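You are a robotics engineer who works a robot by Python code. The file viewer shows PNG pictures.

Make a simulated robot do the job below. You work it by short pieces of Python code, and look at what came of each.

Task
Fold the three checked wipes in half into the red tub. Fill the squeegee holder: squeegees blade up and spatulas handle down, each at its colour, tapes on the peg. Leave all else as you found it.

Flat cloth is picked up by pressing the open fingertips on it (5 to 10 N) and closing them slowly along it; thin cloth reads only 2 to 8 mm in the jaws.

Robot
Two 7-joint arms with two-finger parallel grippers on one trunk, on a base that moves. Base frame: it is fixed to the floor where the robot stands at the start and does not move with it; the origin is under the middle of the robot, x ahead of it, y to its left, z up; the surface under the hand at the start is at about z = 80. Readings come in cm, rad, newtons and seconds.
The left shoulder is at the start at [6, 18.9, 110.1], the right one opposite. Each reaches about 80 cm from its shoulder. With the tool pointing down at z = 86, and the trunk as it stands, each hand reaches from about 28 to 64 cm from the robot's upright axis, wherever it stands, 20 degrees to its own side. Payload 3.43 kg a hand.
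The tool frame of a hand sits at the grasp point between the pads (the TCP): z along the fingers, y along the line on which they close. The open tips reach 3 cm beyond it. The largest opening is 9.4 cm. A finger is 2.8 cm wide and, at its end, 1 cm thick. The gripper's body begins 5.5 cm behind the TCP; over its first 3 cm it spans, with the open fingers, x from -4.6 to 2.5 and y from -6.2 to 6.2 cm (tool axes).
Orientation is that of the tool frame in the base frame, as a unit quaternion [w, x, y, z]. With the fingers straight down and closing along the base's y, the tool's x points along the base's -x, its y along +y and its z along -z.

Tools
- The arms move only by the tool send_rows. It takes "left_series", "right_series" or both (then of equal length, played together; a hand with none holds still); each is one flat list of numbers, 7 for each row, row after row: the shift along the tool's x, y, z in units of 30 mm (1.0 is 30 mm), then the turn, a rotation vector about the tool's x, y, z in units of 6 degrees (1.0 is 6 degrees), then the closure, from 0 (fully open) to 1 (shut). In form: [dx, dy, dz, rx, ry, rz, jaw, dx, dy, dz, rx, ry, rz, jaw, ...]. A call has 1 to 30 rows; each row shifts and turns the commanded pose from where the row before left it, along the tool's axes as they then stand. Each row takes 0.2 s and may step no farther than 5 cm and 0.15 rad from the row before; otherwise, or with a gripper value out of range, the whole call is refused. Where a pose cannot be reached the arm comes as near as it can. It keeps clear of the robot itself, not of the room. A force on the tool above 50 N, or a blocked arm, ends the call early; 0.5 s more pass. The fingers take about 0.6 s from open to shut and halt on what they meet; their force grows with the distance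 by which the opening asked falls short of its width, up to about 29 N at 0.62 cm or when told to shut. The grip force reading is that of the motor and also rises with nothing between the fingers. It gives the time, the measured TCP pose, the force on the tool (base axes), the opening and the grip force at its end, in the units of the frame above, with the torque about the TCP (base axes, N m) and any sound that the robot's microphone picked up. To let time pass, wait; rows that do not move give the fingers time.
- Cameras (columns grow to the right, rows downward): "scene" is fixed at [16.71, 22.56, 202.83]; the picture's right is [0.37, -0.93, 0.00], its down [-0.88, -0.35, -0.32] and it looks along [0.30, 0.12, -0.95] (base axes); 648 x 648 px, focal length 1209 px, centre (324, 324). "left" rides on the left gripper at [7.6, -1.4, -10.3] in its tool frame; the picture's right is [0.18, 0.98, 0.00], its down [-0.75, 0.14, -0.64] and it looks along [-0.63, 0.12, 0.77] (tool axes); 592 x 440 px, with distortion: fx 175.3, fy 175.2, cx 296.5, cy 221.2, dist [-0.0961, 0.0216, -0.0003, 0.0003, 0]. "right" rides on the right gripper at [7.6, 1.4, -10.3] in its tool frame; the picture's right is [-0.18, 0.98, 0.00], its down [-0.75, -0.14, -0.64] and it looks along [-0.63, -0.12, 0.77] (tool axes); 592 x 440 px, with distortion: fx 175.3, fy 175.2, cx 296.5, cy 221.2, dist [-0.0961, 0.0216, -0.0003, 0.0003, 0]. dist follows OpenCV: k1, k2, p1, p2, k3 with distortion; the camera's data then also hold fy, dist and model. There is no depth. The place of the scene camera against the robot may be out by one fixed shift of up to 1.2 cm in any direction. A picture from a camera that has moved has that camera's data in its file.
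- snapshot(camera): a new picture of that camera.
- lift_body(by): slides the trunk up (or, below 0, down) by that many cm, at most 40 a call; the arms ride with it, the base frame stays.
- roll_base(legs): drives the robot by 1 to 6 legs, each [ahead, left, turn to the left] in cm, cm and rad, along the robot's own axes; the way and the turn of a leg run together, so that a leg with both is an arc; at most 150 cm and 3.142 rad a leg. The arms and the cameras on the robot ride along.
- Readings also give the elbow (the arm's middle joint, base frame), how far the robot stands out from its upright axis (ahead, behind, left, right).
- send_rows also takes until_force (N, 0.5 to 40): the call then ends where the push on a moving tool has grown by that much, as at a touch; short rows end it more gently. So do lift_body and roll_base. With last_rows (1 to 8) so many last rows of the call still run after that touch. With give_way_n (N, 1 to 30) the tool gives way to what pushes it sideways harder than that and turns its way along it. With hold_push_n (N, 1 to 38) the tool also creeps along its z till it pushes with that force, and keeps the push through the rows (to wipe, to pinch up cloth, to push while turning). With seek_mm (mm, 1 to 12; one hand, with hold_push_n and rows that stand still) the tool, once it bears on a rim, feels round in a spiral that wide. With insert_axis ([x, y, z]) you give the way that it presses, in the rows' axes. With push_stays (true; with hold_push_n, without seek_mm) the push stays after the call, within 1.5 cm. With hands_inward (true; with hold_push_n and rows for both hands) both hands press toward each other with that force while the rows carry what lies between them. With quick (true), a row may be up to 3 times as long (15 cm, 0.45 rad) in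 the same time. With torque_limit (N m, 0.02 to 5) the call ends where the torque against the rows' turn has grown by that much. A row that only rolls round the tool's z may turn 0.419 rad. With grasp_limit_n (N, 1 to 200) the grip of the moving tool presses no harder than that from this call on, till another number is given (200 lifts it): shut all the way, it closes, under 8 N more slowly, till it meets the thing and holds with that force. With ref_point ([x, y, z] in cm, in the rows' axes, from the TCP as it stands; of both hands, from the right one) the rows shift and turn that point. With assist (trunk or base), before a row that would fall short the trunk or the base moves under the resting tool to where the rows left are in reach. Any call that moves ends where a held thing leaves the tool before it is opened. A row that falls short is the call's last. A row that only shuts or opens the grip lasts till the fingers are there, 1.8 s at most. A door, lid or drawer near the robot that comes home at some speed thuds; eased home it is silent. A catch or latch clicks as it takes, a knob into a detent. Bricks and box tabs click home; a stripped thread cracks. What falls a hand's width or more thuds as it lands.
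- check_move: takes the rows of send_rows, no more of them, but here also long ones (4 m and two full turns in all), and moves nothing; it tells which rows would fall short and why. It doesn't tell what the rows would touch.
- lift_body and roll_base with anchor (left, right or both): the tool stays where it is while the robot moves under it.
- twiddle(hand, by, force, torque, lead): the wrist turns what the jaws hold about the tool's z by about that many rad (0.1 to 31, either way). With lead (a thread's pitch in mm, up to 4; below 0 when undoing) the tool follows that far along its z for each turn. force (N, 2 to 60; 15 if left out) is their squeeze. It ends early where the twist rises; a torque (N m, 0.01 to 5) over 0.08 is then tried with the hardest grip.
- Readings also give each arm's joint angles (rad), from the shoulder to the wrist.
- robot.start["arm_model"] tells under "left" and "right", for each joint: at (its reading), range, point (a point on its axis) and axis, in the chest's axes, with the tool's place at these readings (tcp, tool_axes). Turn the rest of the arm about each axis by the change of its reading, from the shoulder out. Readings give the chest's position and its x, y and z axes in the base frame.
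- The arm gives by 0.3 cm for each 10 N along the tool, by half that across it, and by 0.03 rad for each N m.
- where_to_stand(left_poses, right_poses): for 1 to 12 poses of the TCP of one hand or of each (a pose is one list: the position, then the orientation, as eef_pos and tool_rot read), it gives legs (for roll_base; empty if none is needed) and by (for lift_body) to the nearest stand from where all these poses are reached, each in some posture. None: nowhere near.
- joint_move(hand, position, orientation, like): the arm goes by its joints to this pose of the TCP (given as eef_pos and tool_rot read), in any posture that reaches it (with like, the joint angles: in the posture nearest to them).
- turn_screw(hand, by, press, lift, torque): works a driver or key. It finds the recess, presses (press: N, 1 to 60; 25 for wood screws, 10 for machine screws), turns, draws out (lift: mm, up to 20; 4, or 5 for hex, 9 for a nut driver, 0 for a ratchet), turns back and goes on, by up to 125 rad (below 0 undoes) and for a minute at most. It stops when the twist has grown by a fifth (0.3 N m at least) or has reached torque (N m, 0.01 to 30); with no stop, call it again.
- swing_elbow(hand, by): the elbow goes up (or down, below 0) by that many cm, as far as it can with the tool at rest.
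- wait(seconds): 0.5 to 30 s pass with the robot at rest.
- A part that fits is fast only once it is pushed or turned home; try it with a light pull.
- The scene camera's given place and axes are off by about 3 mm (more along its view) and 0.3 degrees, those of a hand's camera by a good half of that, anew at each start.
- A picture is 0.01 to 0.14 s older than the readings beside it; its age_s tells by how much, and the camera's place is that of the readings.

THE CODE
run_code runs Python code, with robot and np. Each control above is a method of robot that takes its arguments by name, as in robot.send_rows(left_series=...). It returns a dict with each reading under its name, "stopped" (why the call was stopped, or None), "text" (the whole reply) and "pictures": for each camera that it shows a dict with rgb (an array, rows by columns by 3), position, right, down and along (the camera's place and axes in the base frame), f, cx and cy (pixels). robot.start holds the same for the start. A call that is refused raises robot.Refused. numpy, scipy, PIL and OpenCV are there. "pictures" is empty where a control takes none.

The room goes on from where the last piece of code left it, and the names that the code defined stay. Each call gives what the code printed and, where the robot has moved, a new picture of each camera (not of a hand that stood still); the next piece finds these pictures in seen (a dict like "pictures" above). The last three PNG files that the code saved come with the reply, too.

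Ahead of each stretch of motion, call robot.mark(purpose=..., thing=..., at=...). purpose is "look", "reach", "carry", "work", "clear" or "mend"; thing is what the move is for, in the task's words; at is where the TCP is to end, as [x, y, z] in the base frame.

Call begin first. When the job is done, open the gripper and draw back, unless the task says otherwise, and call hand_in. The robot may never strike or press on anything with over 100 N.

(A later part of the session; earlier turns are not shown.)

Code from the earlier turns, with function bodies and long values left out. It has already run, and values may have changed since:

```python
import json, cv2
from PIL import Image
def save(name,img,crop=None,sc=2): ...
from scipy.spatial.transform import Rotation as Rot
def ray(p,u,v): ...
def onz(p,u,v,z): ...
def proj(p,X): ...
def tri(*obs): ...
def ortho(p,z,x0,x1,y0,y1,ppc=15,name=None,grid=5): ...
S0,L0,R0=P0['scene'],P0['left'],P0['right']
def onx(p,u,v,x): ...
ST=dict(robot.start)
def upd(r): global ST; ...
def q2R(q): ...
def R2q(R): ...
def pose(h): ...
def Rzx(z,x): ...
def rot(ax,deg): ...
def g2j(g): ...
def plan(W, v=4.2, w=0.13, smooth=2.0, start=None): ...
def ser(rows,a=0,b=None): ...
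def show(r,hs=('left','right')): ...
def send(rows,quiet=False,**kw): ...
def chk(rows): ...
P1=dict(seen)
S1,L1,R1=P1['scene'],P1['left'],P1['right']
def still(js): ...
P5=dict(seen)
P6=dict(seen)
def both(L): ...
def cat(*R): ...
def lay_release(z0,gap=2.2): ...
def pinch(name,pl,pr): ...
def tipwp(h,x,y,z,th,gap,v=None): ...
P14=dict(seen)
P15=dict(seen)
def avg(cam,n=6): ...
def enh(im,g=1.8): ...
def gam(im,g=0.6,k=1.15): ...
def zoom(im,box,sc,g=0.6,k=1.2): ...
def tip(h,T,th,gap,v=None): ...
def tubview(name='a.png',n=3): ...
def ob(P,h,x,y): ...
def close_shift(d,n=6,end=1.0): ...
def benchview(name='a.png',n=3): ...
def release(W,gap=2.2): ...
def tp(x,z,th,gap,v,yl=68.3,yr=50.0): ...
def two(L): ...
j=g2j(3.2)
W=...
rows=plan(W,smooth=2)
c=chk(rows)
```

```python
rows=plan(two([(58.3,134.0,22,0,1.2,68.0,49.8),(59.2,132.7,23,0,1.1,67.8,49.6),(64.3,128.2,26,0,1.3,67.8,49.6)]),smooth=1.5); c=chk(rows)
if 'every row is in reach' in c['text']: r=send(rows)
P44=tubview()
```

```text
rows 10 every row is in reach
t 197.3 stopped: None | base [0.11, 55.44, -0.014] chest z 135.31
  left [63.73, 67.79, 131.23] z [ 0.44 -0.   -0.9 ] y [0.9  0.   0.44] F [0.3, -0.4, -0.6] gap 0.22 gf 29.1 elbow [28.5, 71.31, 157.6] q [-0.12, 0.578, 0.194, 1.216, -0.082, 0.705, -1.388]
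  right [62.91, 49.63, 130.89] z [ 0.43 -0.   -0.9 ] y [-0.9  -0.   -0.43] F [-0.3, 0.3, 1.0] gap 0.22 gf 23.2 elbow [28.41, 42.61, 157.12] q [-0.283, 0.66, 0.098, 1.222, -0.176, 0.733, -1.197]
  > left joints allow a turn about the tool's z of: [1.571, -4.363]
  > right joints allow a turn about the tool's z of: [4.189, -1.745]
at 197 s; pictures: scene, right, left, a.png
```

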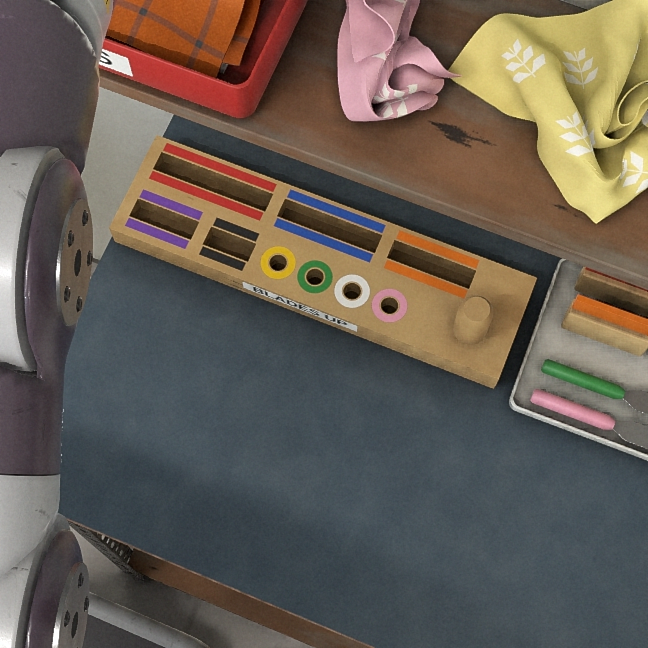

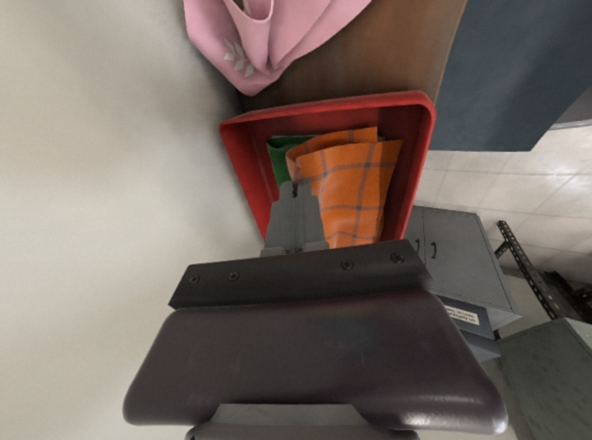

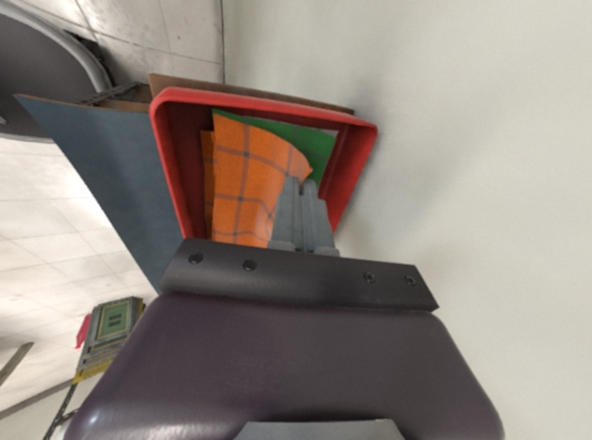

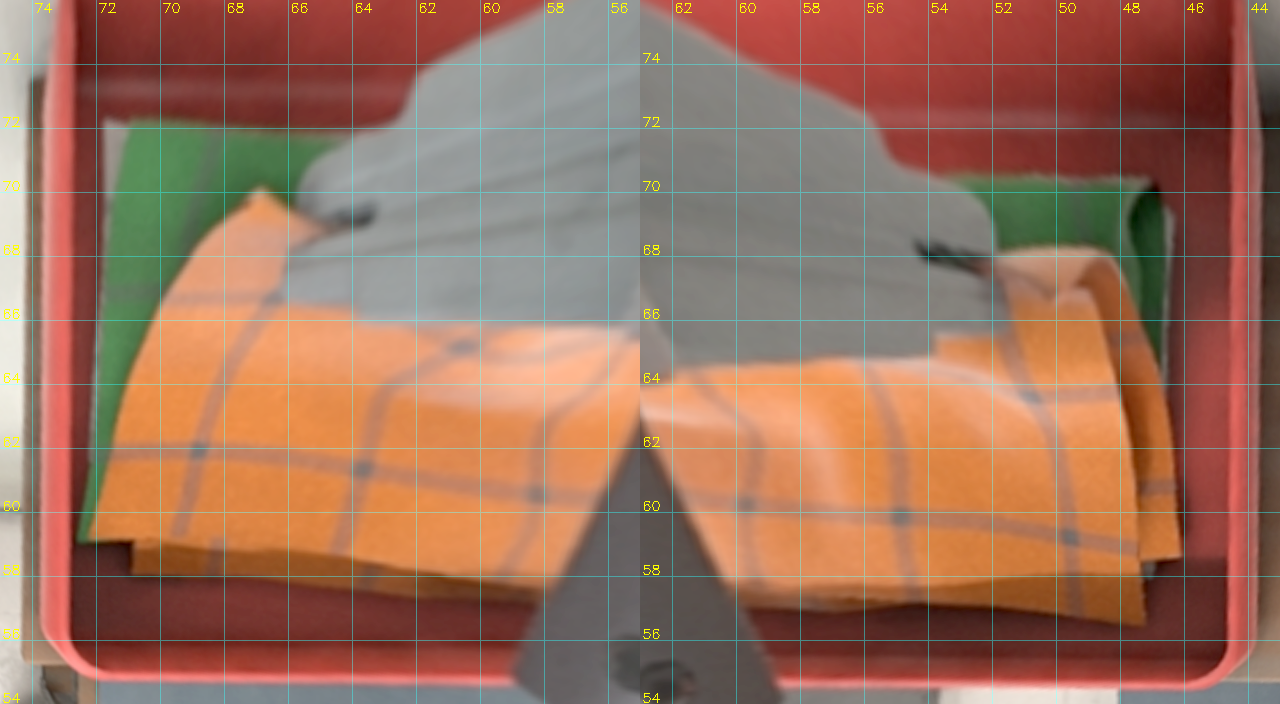

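```python
W={'left':[tip('left',[68.4,67.7,124.6],28,0,1.3)],'right':[tip('right',[68.6,49.5,124.4],28,0,1.3)]}
rows=plan(W,smooth=1.5); c=chk(rows)
if 'every row is in reach' in c['text']: r=send(rows)
P45=tubview()
```

```text
rows 6 every row is in reach
t 198.9 stopped: None | base [0.11, 55.44, -0.014] chest z 135.3
  left [67.03, 67.6, 127.22] z [ 0.47  0.   -0.88] y [0.88 0.   0.47] F [0.3, -0.4, -0.7] gap 0.22 gf 29.3 elbow [31.39, 70.91, 154.32] q [-0.119, 0.716, 0.197, 1.112, -0.106, 0.63, -1.37]
  right [67.23, 49.49, 127.04] z [ 0.47  0.   -0.88] y [-0.88 -0.   -0.47] F [-0.1, 0.3, 1.1] gap 0.22 gf 23.4 elbow [31.8, 42.9, 152.79] q [-0.262, 0.84, 0.08, 1.058, -0.182, 0.693, -1.211]
  > left joints allow a turn about the tool's z of: [1.571, -4.363]
  > right joints allow a turn about the tool's z of: [4.189, -1.745]
at 199 s; pictures: scene, right, left, a.png
```

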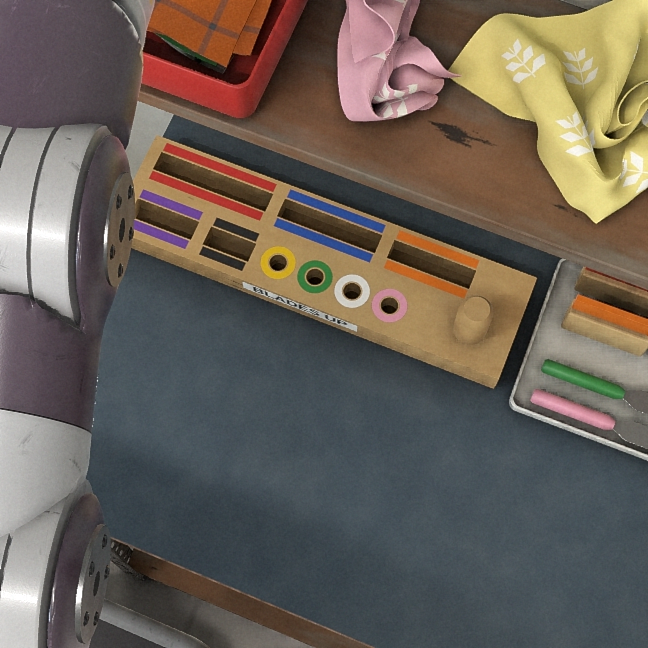

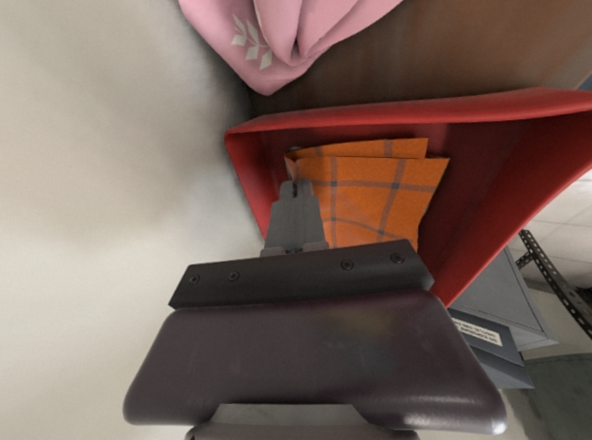

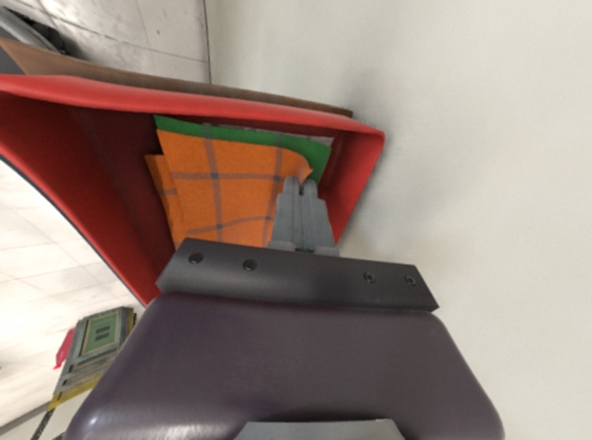

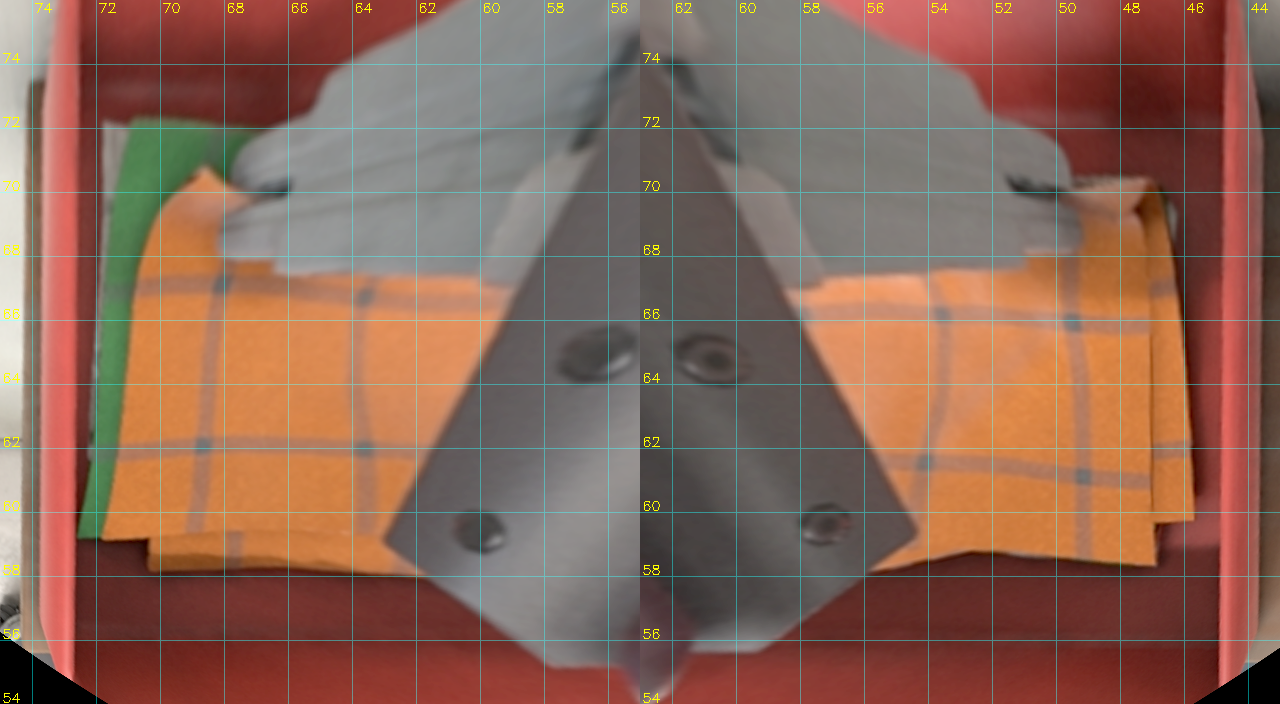

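```python
robot.mark(purpose='clear',thing='orange checked wipe',at=[53,60,135])
W={'left':[tip('left',[68.8,67.7,127],28,2.0,1.8),tip('left',[57,67.7,132.5],22,2.6,3)],'right':[tip('right',[69.0,49.5,126.8],28,2.0,1.8),tip('right',[56.4,49.5,132.3],22,2.6,3)]}
r=send(release(W,2.0))
P46=tubview()
```

```text
t 201.9 stopped: None | base [0.12, 55.44, -0.014] chest z 135.32
  left [55.95, 67.71, 135.27] z [ 0.38  0.01 -0.93] y [ 0.93 -0.    0.38] F [0.8, 0.0, -0.6] gap 2.62 gf 0.1 elbow [22.19, 71.7, 162.41] q [-0.147, 0.305, 0.232, 1.456, -0.093, 0.77, -1.363]
  right [55.29, 49.53, 135.03] z [ 0.38 -0.01 -0.93] y [-0.93  0.01 -0.38] F [0.1, 0.1, 1.5] gap 2.62 gf 0.2 elbow [22.29, 41.61, 161.99] q [-0.321, 0.391, 0.138, 1.459, -0.169, 0.789, -1.159]
  > left joints allow a turn about the tool's z of: [1.571, -4.363]
  > right joints allow a turn about the tool's z of: [4.189, -1.745]
at 202 s; pictures: scene, right, left, a.png
```

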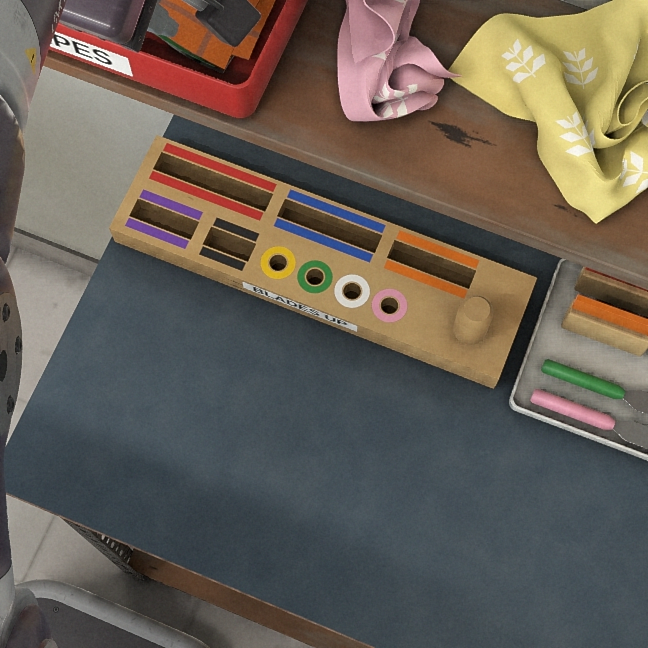

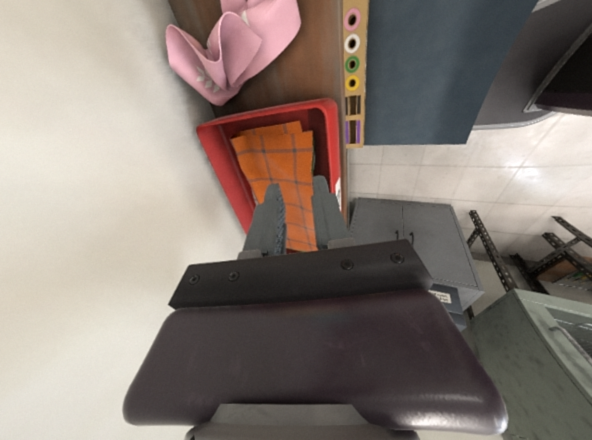

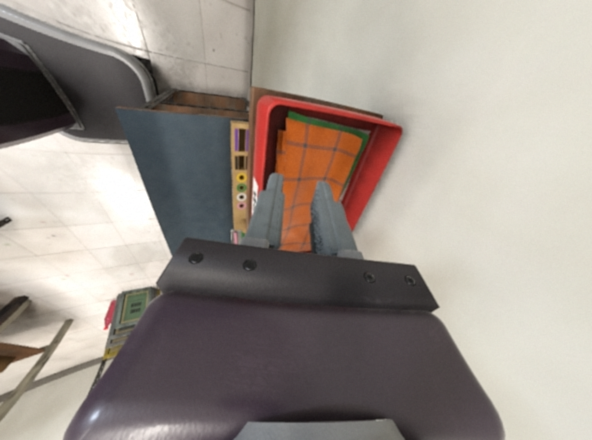

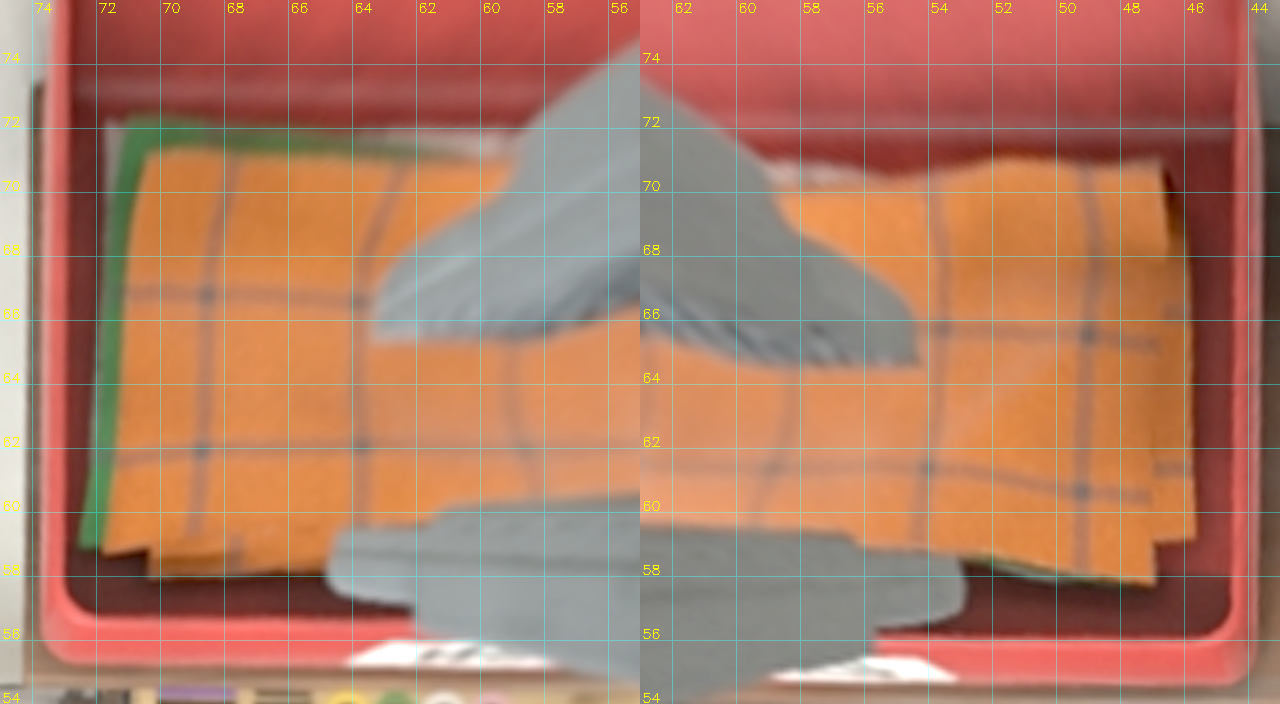

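```python
def gz(p,box,sc,name=None,g=0.85,step=10):
    x0,y0,x1,y1=box
    M=np.array([[sc,0,-x0*sc],[0,sc,-y0*sc]],float)
    im=cv2.warpAffine(gam(p['rgb'],g,1.05),M,(int((x1-x0)*sc),int((y1-y0)*sc)),flags=cv2.INTER_CUBIC)
    im=np.ascontiguousarray(im)
    for u in range(int(np.ceil(x0/step)*step),x1,step):
        c=int((u-x0)*sc); cv2.line(im,(c,0),(c,8),(0,255,255),1); cv2.putText(im,str(u),(c+2,20),0,0.4,(0,255,255),1)
    for v in range(int(np.ceil(y0/step)*step),y1,step):
        c=int((v-y0)*sc); cv2.line(im,(0,c),(8,c),(0,255,255),1); cv2.putText(im,str(v),(10,c+4),0,0.4,(0,255,255),1)
    if name: Image.fromarray(im).save(name)
    return im
gz(P5['left'],(340,70,560,270),6,'a.png')
gz(P5['right'],(85,110,265,280),7,'b.png')
gz(P15['right'],(105,0,285,240),6,'c.png')
for n,P in [('1',P1),('5',P5),('6',P6),('15',P15),('14',P14)]: print(n,P['left']['position'],P['right']['position'])
```

```text
1 [ 38.71   9.82 102.29] [ 38.18 -23.34 102.27]
5 [ 35.53  12.   112.93] [ 35.52 -21.09 112.82]
6 [ 35.54  12.07 143.93] [ 35.56 -21.07 143.67]
15 [ 39.29  45.63 138.  ] [ 38.4   12.7  137.75]
14 [39.56 37.33 94.67] [38.24  4.26 94.31]
at 202 s; pictures: a.png, b.png, c.png
```

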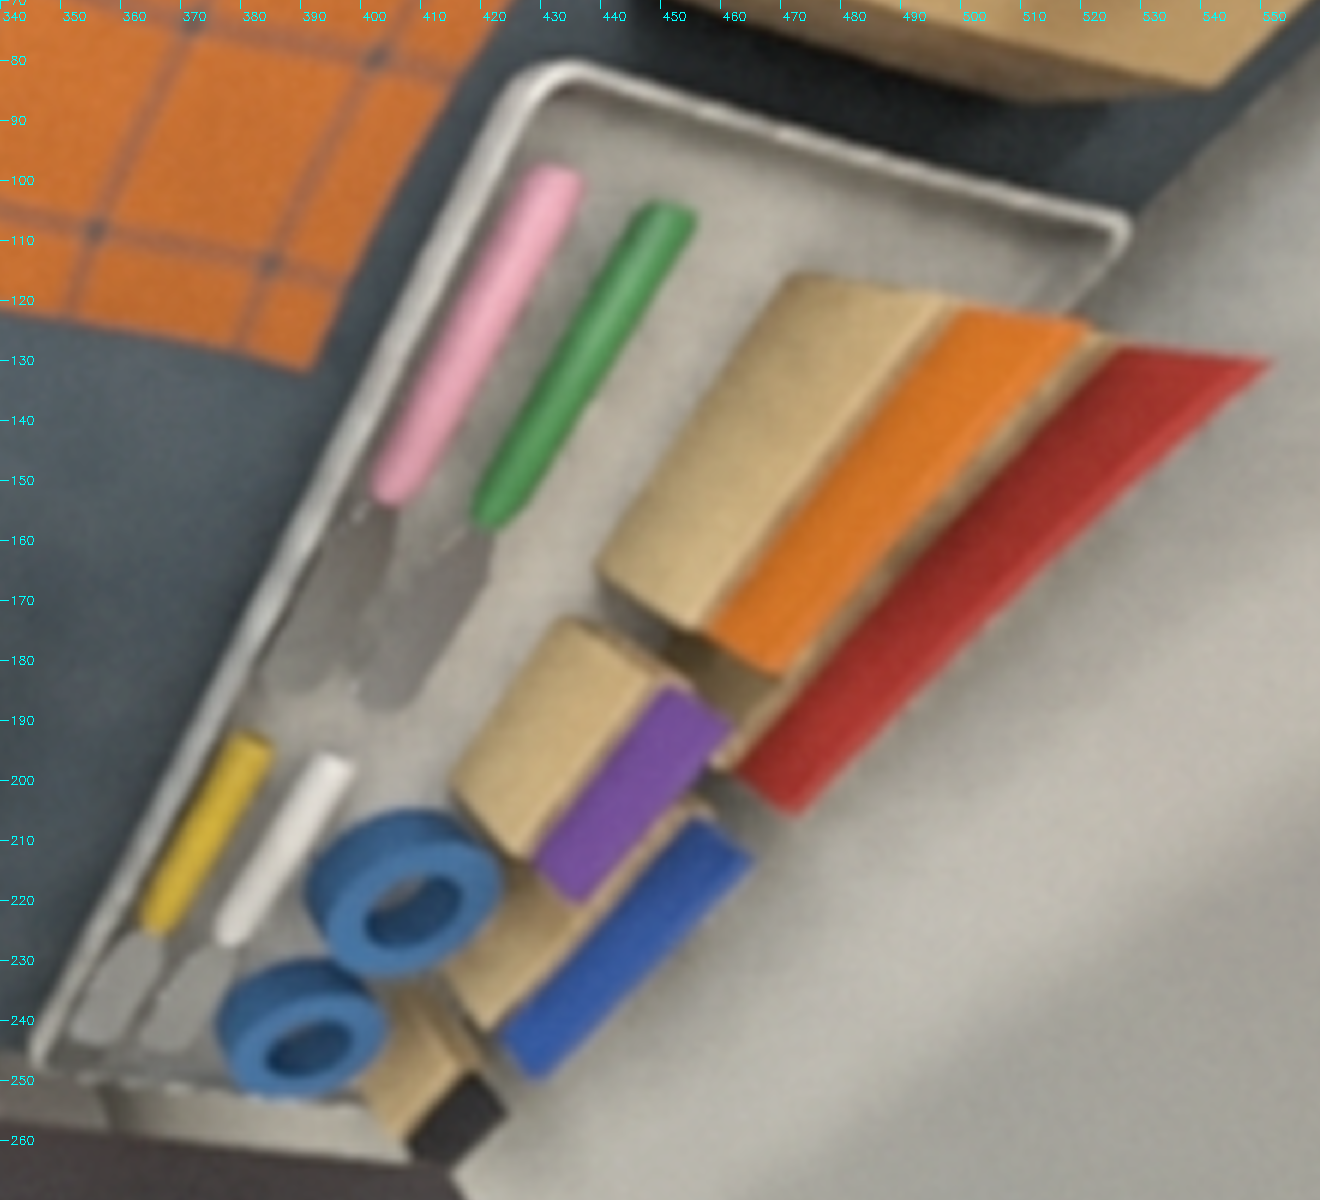

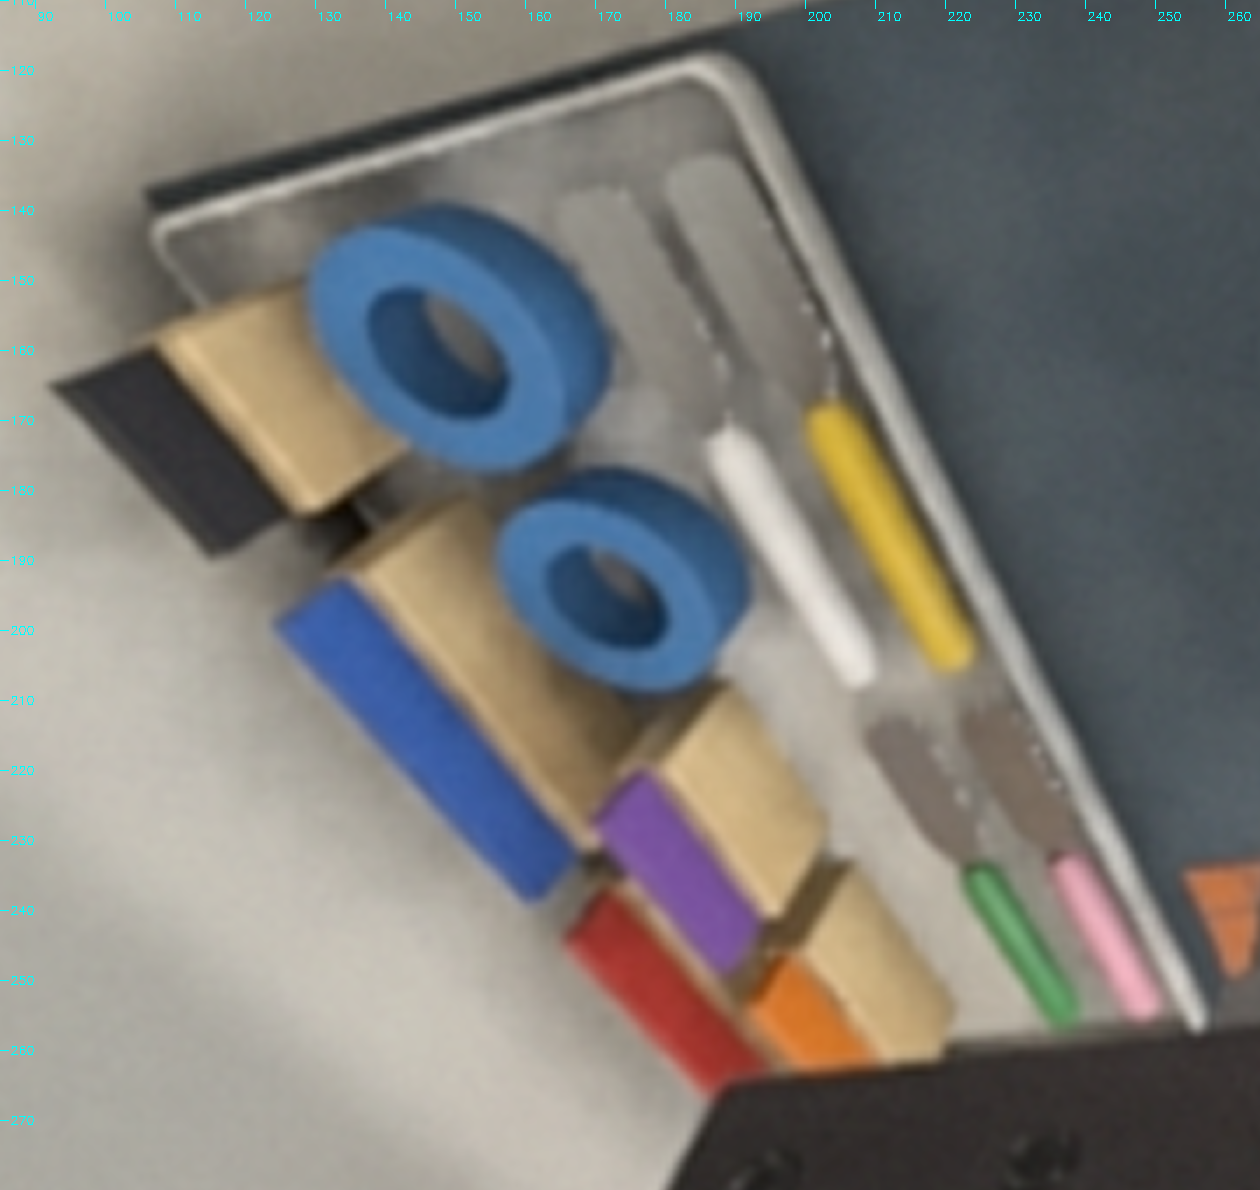

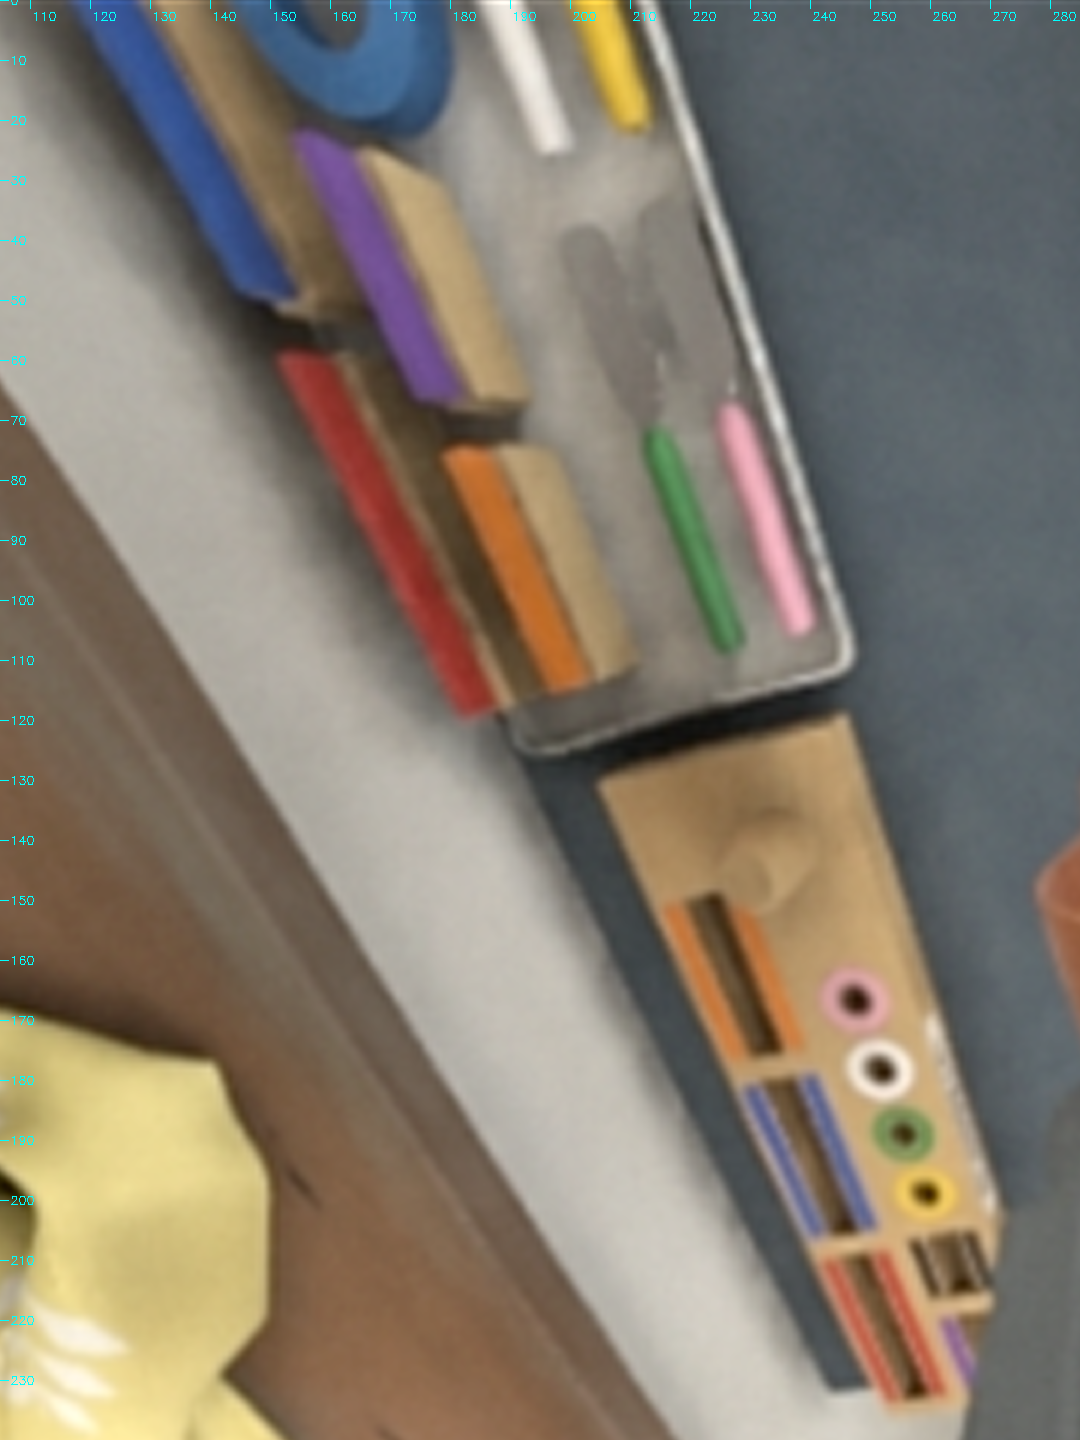

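```python
R5=lambda u,v:(P5['right'],85+u/7,110+v/7); R1_=lambda u,v:(R1,30+u/6-.42,110+v/6-.42); R15=lambda u,v:(P15['right'],105+u/6,v/6)
L5=lambda u,v:(P5['left'],340+u/6,70+v/6); L1_=lambda u,v:(L1,360+u/5-.4,20+v/5-.4); SC=lambda u,v:(S0,440+u/5-.4,220+v/5-.4)
F={'black top R':[R5(48,385),R1_(88,620)],'black top L':[R5(215,558),R1_(338,778),L5(508,1112)],'black base R':[R5(155,345),R1_(245,555)],
'blue top R':[R5(275,625),R1_(415,835),L5(537,1080)],'blue top L':[R5(533,903),R1_(728,1063),R15(238,295),L5(755,858)],'blue base R':[R5(345,578),R1_(495,770)],
'purple top R':[R5(593,822),R1_(785,1000),R15(295,132),L5(578,905)],'purple top L':[R5(725,975),R15(418,402),L5(733,723)],
'red top R':[R5(565,938),R1_(762,1088),R15(278,352),L5(793,817)],'red top L':[R15(462,718),L5(1272,362)],
'orange top R':[R5(750,997),R15(443,450),L5(778,677)],'orange top L':[R15(557,693),L5(1093,323),SC(697,373)],
'orange bottom front L':[R15(637,665),L5(790,275),SC(608,530)],'orange bottom front R':[R5(848,862),L5(597,570),SC(1005,680)],
'tape1 hole':[R5(605,597),R1_(788,765),L5(412,912)],'tape2 hole':[R5(438,352),R1_(582,540),L5(310,1047)],
'pink end':[R5(1143,1005),R15(797,625),L5(556,175),SC(470,875)],'pink neck':[R5(1068,858),R15(732,403),L5(386,503),SC(870,1025)],
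'green end':[R5(1063,1015),R15(728,643),L5(670,210),SC(522,728)],'green neck':[R5(978,868),R15(657,428),L5(488,528),SC(920,872)],
'yellow end':[R5(955,660),R15(633,122),L5(255,742)],'yellow neck':[R5(825,408),R1_(1012,588),L5(152,928)],
'white end':[R5(858,678),R15(553,145),L5(338,763)],'white neck':[R5(725,433),R1_(903,608),L5(228,940)],
'tray far L':[R15(520,745),L5(1125,225),SC(605,200)],'tray far R':[R5(158,230),R1_(262,405)],'bench far R':[R5(143,190),R1_(250,352)]}
for k,o in F.items():
    X,e=tri(*o); ro=[x for x in o if x[0] is not L1 and x[0] is not P5['left'] and x[0] is not S0]
    print('%-22s'%k,X,e,'| right only',tri(*ro)[0] if len(ro)>1 else '')
ortho(S0,84,54,71,17,65,28,'a.png',grid=1)
```

```text
black top R            [ 69.88 -17.84  87.35] [0.01, 0.01] | right only [ 69.88 -17.84  87.35]
black top L            [ 70.22 -13.1   87.47] [0.4, 0.36, 0.75] | right only [ 69.79 -13.14  87.29]
black base R           [ 69.08 -17.83  85.2 ] [0.01, 0.01] | right only [ 69.08 -17.83  85.2 ]
blue top R             [ 70.03 -11.13  87.58] [0.37, 0.35, 0.71] | right only [ 69.88 -11.08  87.26]
blue top L             [70.01 -0.34 87.51] [0.41, 0.36, 0.12, 0.88] | right only [69.96 -0.3  87.16]
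blue base R            [ 69.1  -11.23  85.33] [0.05, 0.05] | right only [ 69.1  -11.23  85.33]
purple top R           [65.27 -3.24 87.57] [0.21, 0.37, 0.31, 0.84] | right only [65.17 -3.23 87.26]
purple top L           [65.25  3.67 87.84] [0.5, 0.22, 0.67] | right only [65.26  3.72 87.26]
red top R              [69.87  1.22 87.53] [0.34, 0.33, 0.3, 0.92] | right only [69.76  1.21 87.2 ]
red top L              [68.17 13.91 89.89] [0.04, 0.04] | right only 
orange top R           [65.35  5.14 87.66] [0.6, 0.32, 0.86] | right only [65.35  5.19 86.95]
orange top L           [64.46 14.06 89.27] [0.42, 0.15, 0.34] | right only 
orange bottom front L  [63.43 14.08 82.61] [0.26, 0.26, 0.29] | right only 
orange bottom front R  [64.4   5.22 81.02] [0.44, 0.67, 0.32] | right only 
tape1 hole             [64.79 -7.86 82.78] [0.36, 0.33, 0.69] | right only [64.37 -7.94 82.69]
tape2 hole             [ 64.86 -15.58  82.72] [0.4, 0.3, 0.7] | right only [ 64.22 -15.66  82.82]
pink end               [55.91 14.38 81.31] [0.29, 0.36, 0.64, 0.2] | right only [55.69 14.25 81.09]
pink neck              [55.55  5.78 81.81] [0.44, 0.45, 0.75, 0.19] | right only [55.28  5.74 81.39]
green end              [59.34 14.37 81.42] [0.31, 0.35, 0.67, 0.22] | right only [59.16 14.23 81.17]
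green neck             [59.1   5.8  81.75] [0.48, 0.48, 0.83, 0.16] | right only [58.87  5.78 81.21]
yellow end             [55.75 -2.89 81.66] [0.34, 0.37, 0.65] | right only [55.58 -2.9  81.23]
yellow neck            [ 55.78 -11.5   81.6 ] [0.35, 0.35, 0.7] | right only [ 55.35 -11.57  81.59]
white end              [58.99 -2.95 81.88] [0.32, 0.41, 0.64] | right only [58.86 -2.96 81.42]
white neck             [ 59.08 -11.45  81.59] [0.4, 0.36, 0.76] | right only [ 58.69 -11.49  81.46]
tray far L             [70.4 16.3 83.1] [0.44, 0.13, 0.41] | right only 
tray far R             [ 70.87 -19.92  81.44] [0.0, 0.0] | right only [ 70.87 -19.92  81.44]
bench far R            [ 72.21 -20.81  79.82] [0.0, 0.0] | right only [ 72.21 -20.81  79.82]
at 202 s; pictures: a.png
```

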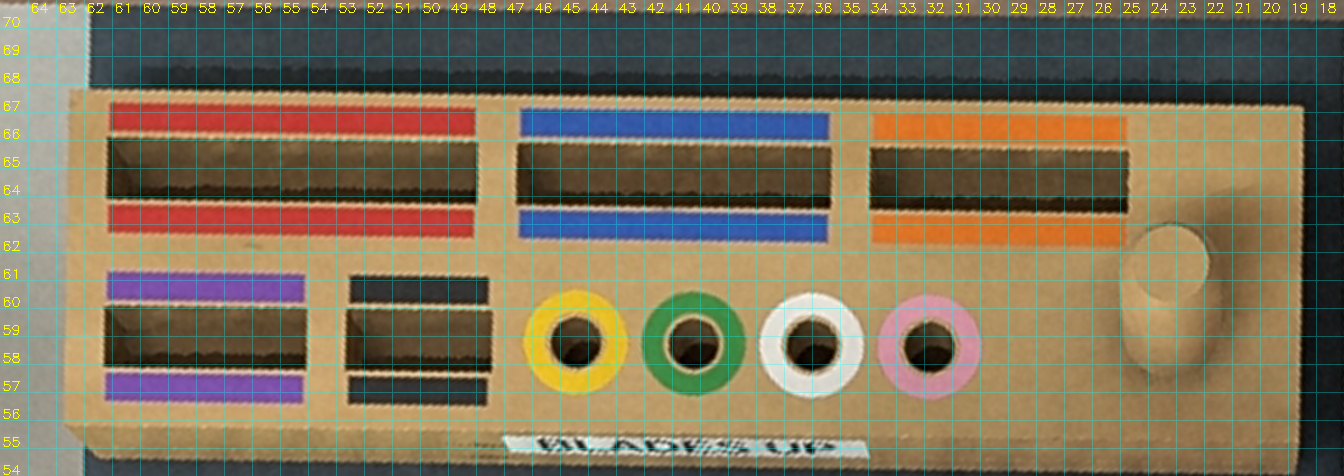

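```python
AM=robot.start['arm_model']
def fk(h,q,chest=None,head=None):
    m=AM[h]; pts=[np.array(p,float) for p in m['point']]+[np.array(m['tcp'],float)]; ax=[np.array(a,float) for a in m['axis']]
    Rt=np.array(m['tool_axes'],float).T
    for i in range(7):
        R=Rot.from_rotvec(ax[i]/np.linalg.norm(ax[i])*(q[i]-m['at'][i]))
        for k in range(i+1,8): pts[k]=pts[i]+R.apply(pts[k]-pts[i])
        for k in range(i+1,7): ax[k]=R.apply(ax[k])
        Rt=R.as_matrix()@Rt
    C=np.array(ST['chest position']); A=np.array(ST['chest axes']).T
    return np.array(pts)@A.T+C, A@Rt
for h in('left','right'):
    p,Rt=fk(h,ST[h+'_joint angles']); print(h,p[7],ST[h+'_eef_pos'],p[3],ST[h+'_elbow'])
SHZ,SHX,WALL=119.0,54.0,73.9
def shelfdist(P):
    P=np.atleast_2d(P); dx=np.maximum(SHX-P[:,0],0); dz=np.maximum(np.maximum(SHZ-P[:,2],P[:,2]-121.3),0); dy=np.maximum(np.maximum(-9-P[:,1],P[:,1]-75),0)
    return np.sqrt(dx**2+dy**2+dz**2)
def worst(h,p,R,base=None,cz=None,L=32.1):
    # highest elbow: returns reach, forearm pitch, wrist bend, clearance of forearm to shelf
    b=ST['robot x, y, heading'] if base is None else base; cz=ST['chest position'][2] if cz is None else cz
    S=np.array([b[0]+6,b[1]+(18.9 if h=='left' else -18.9),cz]); zt=R.apply([0,0,1]); Wr=np.array(p)-20.5*zt
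    d=Wr-S; H=np.hypot(d[0],d[1]); D=np.linalg.norm(d); u=np.array([d[0],d[1],0])/H
    c=(27.26**2+D*D-L*L)/(2*27.26*D)
    pit=np.arccos(np.clip(c,-1,1))+np.arctan2(-d[2],H)+np.radians(7.3)
    f=u*np.cos(pit)+np.array([0,0,-np.sin(pit)])
    pts=Wr-np.linspace(0,26,27)[:,None]*f
    return round(D,1),round(np.degrees(pit),1),round(np.degrees(np.arccos(f@zt)),1),round(shelfdist(pts).min()-3.7,1)
def real_clear(h):
    p,_=fk(h,ST[h+'_joint angles']); f=(p[4]-p[5])/np.linalg.norm(p[4]-p[5]); pts=p[5]+np.linspace(0,26,27)[:,None]*f
    return round(float(shelfdist(pts).min()-3.7),1), round(float(np.degrees(np.arcsin(f[2]))),1)
# gripper rail width from the hand camera
def incam(h):
    P=P46[h]; p,R=pose(h); Q=dict(P); Ri=R.inv()
    Q['position']=Ri.apply(P['position']-p)
    for k in('right','down','along'): Q[k]=Ri.apply(P[k])
    return Q
CL=incam('left'); print(CL['position'])
print('rail',onz(CL,185,238,-5.5),onz(CL,417,265,-5.5),'rear',onx(CL,157,284,2.5),onx(CL,440,308,2.5),'body',onx(CL,63,439,2.5),onx(CL,503,425,2.5),onx(CL,155,298,2.5),onx(CL,437,315,2.5))
for cz in (104,107,110,113):
    print('trunk',cz)
    for n,h,T,th,b in [('orange pick','left',[65.9,9.6,83.6],10,0),('orange lifted','left',[64.5,20,87.8],12,0),('orange slot','left',[64.6,29.7,87.8],12,0),('red pick','left',[70.4,7.6,83.6],16,0),('red up','left',[68,7.6,85.6],16,0),('black pick','right',[69.7,-15.5,83.3],16,0),('blue pick','right',[69.7,-5.7,83.3],16,0),('red slot','left',[65,55,87.8],12,48),('purple slot','left',[59,58,87.8],10,48)]:
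        p,R,_=tip(h,T,th,0); print('  ',n,worst(h,p,R,[2,b,0],cz))
```

```text
left [ 55.83  67.54 135.4 ] [55.95, 67.71, 135.27] [ 22.38  71.52 162.36] [22.19, 71.7, 162.41]
right [ 55.18  49.36 135.17] [55.29, 49.53, 135.03] [ 22.53  41.45 161.96] [22.29, 41.61, 161.99]
[  7.52  -1.47 -10.27]
rail [ 1.9  -4.98 -5.5 ] [ 1.97  5.44 -5.5 ] rear [ 2.5  -4.57 -7.85] [ 2.5   4.67 -7.85] body [  2.5   -4.35 -10.48] [  2.5    4.32 -10.45] [ 2.5  -4.4  -8.25] [ 2.5   4.36 -8.1 ]
trunk 104
   orange pick (np.float64(54.7), np.float64(29.4), np.float64(50.8), np.float64(3.1))
   orange lifted (np.float64(52.1), np.float64(31.2), np.float64(46.8), np.float64(0.4))
   orange slot (np.float64(53.3), np.float64(28.6), np.float64(49.7), np.float64(0.7))
   red pick (np.float64(57.1), np.float64(22.4), np.float64(52.0), np.float64(4.3))
   red up (np.float64(54.9), np.float64(27.4), np.float64(47.0), np.float64(2.3))
   black pick (np.float64(55.4), np.float64(28.4), np.float64(45.6), np.float64(6.5))
   blue pick (np.float64(56.8), np.float64(23.7), np.float64(50.8), np.float64(4.4))
   red slot (np.float64(53.9), np.float64(27.1), np.float64(51.2), np.float64(0.7))
   purple slot (np.float64(48.3), np.float64(38.1), np.float64(42.1), np.float64(2.0))
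trunk 107
   orange pick (np.float64(54.6), np.float64(32.7), np.float64(47.5), np.float64(2.3))
   orange lifted (np.float64(51.8), np.float64(35.1), np.float64(42.9), np.float64(-0.2))
   orange slot (np.float64(53.0), np.float64(32.5), np.float64(45.8), np.float64(0.1))
   red pick (np.float64(57.1), np.float64(25.5), np.float64(48.9), np.float64(3.5))
   red up (np.float64(54.7), np.float64(30.9), np.float64(43.5), np.float64(1.6))
   black pick (np.float64(55.3), np.float64(31.6), np.float64(42.5), np.float64(5.9))
   blue pick (np.float64(56.8), np.float64(26.8), np.float64(47.7), np.float64(3.7))
   red slot (np.float64(53.6), np.float64(31.0), np.float64(47.3), np.float64(0.1))
   purple slot (np.float64(47.9), np.float64(42.3), np.float64(37.9), np.float64(1.6))
trunk 110
   orange pick (np.float64(54.7), np.float64(35.6), np.float64(44.6), np.float64(1.6))
   orange lifted (np.float64(51.6), np.float64(38.8), np.float64(39.2), np.float64(-0.8))
   orange slot (np.float64(52.8), np.float64(36.1), np.float64(42.2), np.float64(-0.5))
   red pick (np.float64(57.2), np.float64(28.1), np.float64(46.3), np.float64(2.8))
   red up (np.float64(54.7), np.float64(34.0), np.float64(40.4), np.float64(1.0))
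   black pick (np.float64(55.5), np.float64(34.2), np.float64(39.8), np.float64(5.5))
   blue pick (np.float64(56.9), np.float64(29.3), np.float64(45.2), np.float64(3.0))
   red slot (np.float64(53.5), np.float64(34.6), np.float64(43.8), np.float64(-0.5))
   purple slot (np.float64(47.8), np.float64(46.2), np.float64(34.0), np.float64(1.2))
trunk 113
   orange pick (np.float64(55.0), np.float64(38.0), np.float64(42.2), np.float64(1.1))
   orange lifted (np.float64(51.7), np.float64(42.0), np.float64(36.0), np.float64(-1.3))
   orange slot (np.float64(52.9), np.float64(39.2), np.float64(39.1), np.float64(-1.0))
   red pick (np.float64(57.5), np.float64(29.9), np.float64(44.5), np.float64(2.3))
   red up (np.float64(54.9), np.float64(36.6), np.float64(37.8), np.float64(0.4))
   black pick (np.float64(55.8), np.float64(36.4), np.float64(37.6), np.float64(5.1))
   blue pick (np.float64(57.2), np.float64(31.2), np.float64(43.3), np.float64(2.6))
   red slot (np.float64(53.5), np.float64(37.7), np.float64(40.7), np.float64(-1.1))
   purple slot (np.float64(47.8), np.float64(49.7), np.float64(30.5), np.float64(0.8))
at 202 s; pictures: none, as the robot has not moved
```

```python
def base_to(x,y,hd=-0.007):
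    bx,by,bh=ST['robot x, y, heading']; d=np.array([x-bx,y-by]); dh=hd-bh; a=bh+dh/2
    leg=[float(d[0]*np.cos(a)+d[1]*np.sin(a)),float(-d[0]*np.sin(a)+d[1]*np.cos(a)),float(dh)]
    r=upd(robot.roll_base(legs=[leg])); show(r,()); return r
robot.mark(purpose='reach',thing='orange squeegee',at=[64.5,9.6,86])
W={'left':[tip('left',[47,67,130],18,2.8,3.5),tip('left',[46,65.5,125],16,2.8,3)],'right':[tip('right',[46.4,48.5,129.7],18,2.8,3.5),tip('right',[46,46,125],16,2.8,3)]}
rows=plan(W); c=chk(rows)
if 'every row is in reach' in c['text']:
    r=send(rows,quiet=True)
    r=upd(robot.lift_body(by=-31)); show(r)
    r=base_to(2.0,0.0); show(r)
```

```text
rows 7 every row is in reach
t 209.3 stopped: None | base [0.11, 55.44, -0.014] chest z 104.21
  left [45.03, 65.46, 96.96] z [ 0.28 -0.   -0.96] y [0.96 0.   0.28] F [0.7, -0.4, -0.3] gap 2.62 gf 0.0 elbow [17.68, 71.2, 132.39] q [-0.244, 0.061, 0.433, 1.817, -0.124, 0.562, -1.218]
  right [45.06, 46.03, 96.9] z [ 0.28  0.   -0.96] y [-0.96 -0.   -0.28] F [-0.1, 0.1, 1.0] gap 2.62 gf 0.2 elbow [18.1, 39.91, 132.7] q [-0.291, 0.155, 0.293, 1.88, -0.145, 0.546, -1.178]
t 212.6 stopped: None | base [2.33, -0.3, 0.002] chest z 104.22
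t 212.6 stopped: None | base [2.33, -0.3, 0.002] chest z 104.22
  left [46.91, 10.56, 96.95] z [ 0.28 -0.   -0.96] y [0.96 0.01 0.28] F [0.9, -0.4, -0.6] gap 2.62 gf 0.2 elbow [19.5, 15.99, 132.4] q [-0.244, 0.061, 0.435, 1.817, -0.124, 0.56, -1.216]
  right [47.14, -8.93, 96.89] z [ 0.28  0.01 -0.96] y [-0.96 -0.01 -0.28] F [0.1, 0.0, 0.9] gap 2.62 gf 0.1 elbow [20.21, -15.39, 132.69] q [-0.291, 0.155, 0.293, 1.88, -0.143, 0.546, -1.18]
at 213 s; pictures: scene, right, left
```

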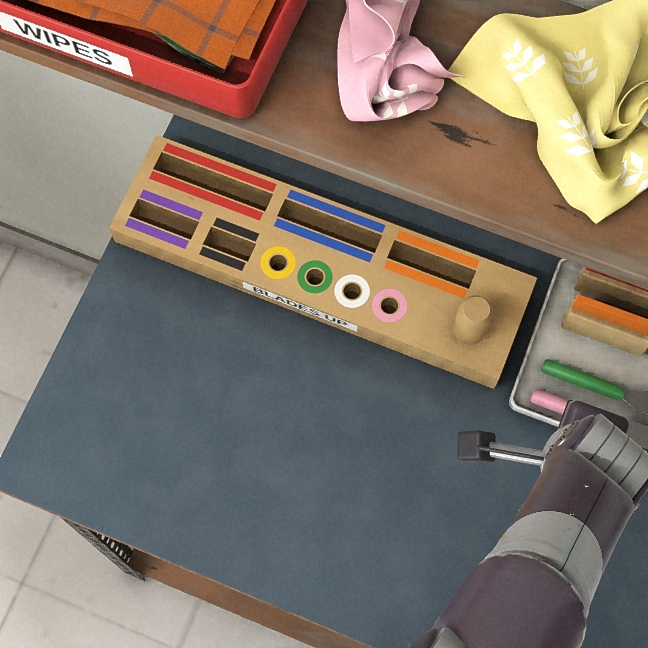

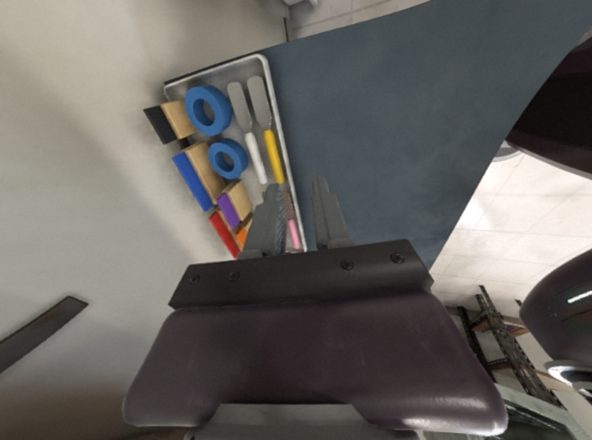

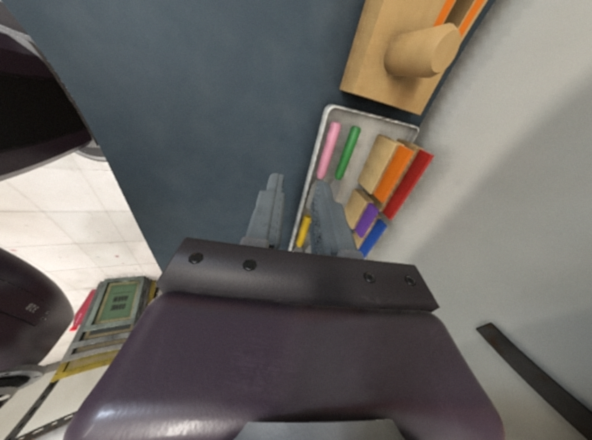

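```python
OFF={'left':np.array([0.75,0,0.4]),'right':np.zeros(3)}
def shelfdist(P,h='right'):
    P=np.atleast_2d(P)-OFF[h]; dx=np.maximum(54.2-P[:,0],0); dz=np.maximum(np.maximum(119.3-P[:,2],P[:,2]-121.3),0); dy=np.maximum(np.maximum(-9-P[:,1],P[:,1]-75),0)
    return np.sqrt(dx**2+dy**2+dz**2)
def worst(h,p,R,base=None,cz=None,L=32.1):
    b=ST['robot x, y, heading'] if base is None else base; cz=ST['chest position'][2] if cz is None else cz
    s=(18.9 if h=='left' else -18.9); S=np.array([b[0]+6*np.cos(b[2])-s*np.sin(b[2]),b[1]+s*np.cos(b[2])+6*np.sin(b[2]),cz]); zt=R.apply([0,0,1]); Wr=np.array(p)-20.5*zt
    d=Wr-S; H=np.hypot(d[0],d[1]); D=np.linalg.norm(d); u=np.array([d[0],d[1],0])/H
    c=(27.26**2+D*D-L*L)/(2*27.26*D)
    pit=np.arccos(np.clip(c,-1,1))+np.arctan2(-d[2],H)+np.radians(7.3)
    f=u*np.cos(pit)+np.array([0,0,-np.sin(pit)])
    pts=Wr-np.linspace(0,26,27)[:,None]*f
    return [round(float(x),1) for x in (D,np.degrees(pit),np.degrees(np.arccos(f@zt)),shelfdist(pts,h).min()-3.7)]
def real_clear(h):
    p,_=fk(h,ST[h+'_joint angles']); f=(p[4]-p[5])/np.linalg.norm(p[4]-p[5]); pts=p[5]+np.linspace(0,26,27)[:,None]*f
    return round(float(shelfdist(pts,h).min()-3.7),1), round(float(np.degrees(np.arcsin(f[2]))),1)
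BODY=np.array([[x,y,z] for x in(-4.6,2.5) for y,z in((-5.3,-5.5),(5.3,-5.5),(-5,-10),(5,-10))]+[[9.3,y,z] for y in(-3,3) for z in(-9,-12.5)]+[[x,y,-15] for x in(-4.3,4.3) for y in(-4.3,4.3)])
def audit():
    out={}
    for h,tr in plan.tr.items():
        sh=min(worst(h,p,R)[3] for p,R in tr); wl=min(WALL+OFF[h][0]-(p+R.apply(BODY))[:,0].max() for p,R in tr)
        out[h]=(sh,round(float(wl),1))
    print('clearance (shelf, wall):',out); return min(min(v) for v in out.values())
def go(W,minclear=0.8,quiet=False,pk={},**kw):
    rows=plan(W,**pk); a=audit(); c=chk(rows)
    if 'every row is in reach' in c['text'] and a>=minclear:
        r=send(rows,quiet=quiet,**kw)
        if not quiet: print('  real clearance',{h:real_clear(h) for h in W})
        return r
    print('NOT MOVED'); return None
P47=dict(seen)
r=go({'left':[tip('left',[58,9.7,90.5],20,3.3,3),tip('left',[64.0,9.6,89.2],20,3.3,2)]})
```

```text
clearance (shelf, wall): {'left': (2.4, 8.6)}
rows 9 every row is in reach
t 214.9 stopped: None | base [2.33, -0.31, 0.002] chest z 104.21
  left [63.02, 9.55, 92.01] z [ 0.34  0.01 -0.94] y [0.94 0.   0.34] F [0.7, -0.7, -0.4] gap 3.23 gf 0.1 elbow [32.0, 14.1, 123.8] q [-0.192, 0.625, 0.307, 1.237, -0.12, 0.632, -1.29]
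  > left joints allow a turn about the tool's z of: [1.571, -4.189]
  real clearance {'left': (2.6, 34.3)}
at 215 s; pictures: scene, left
```

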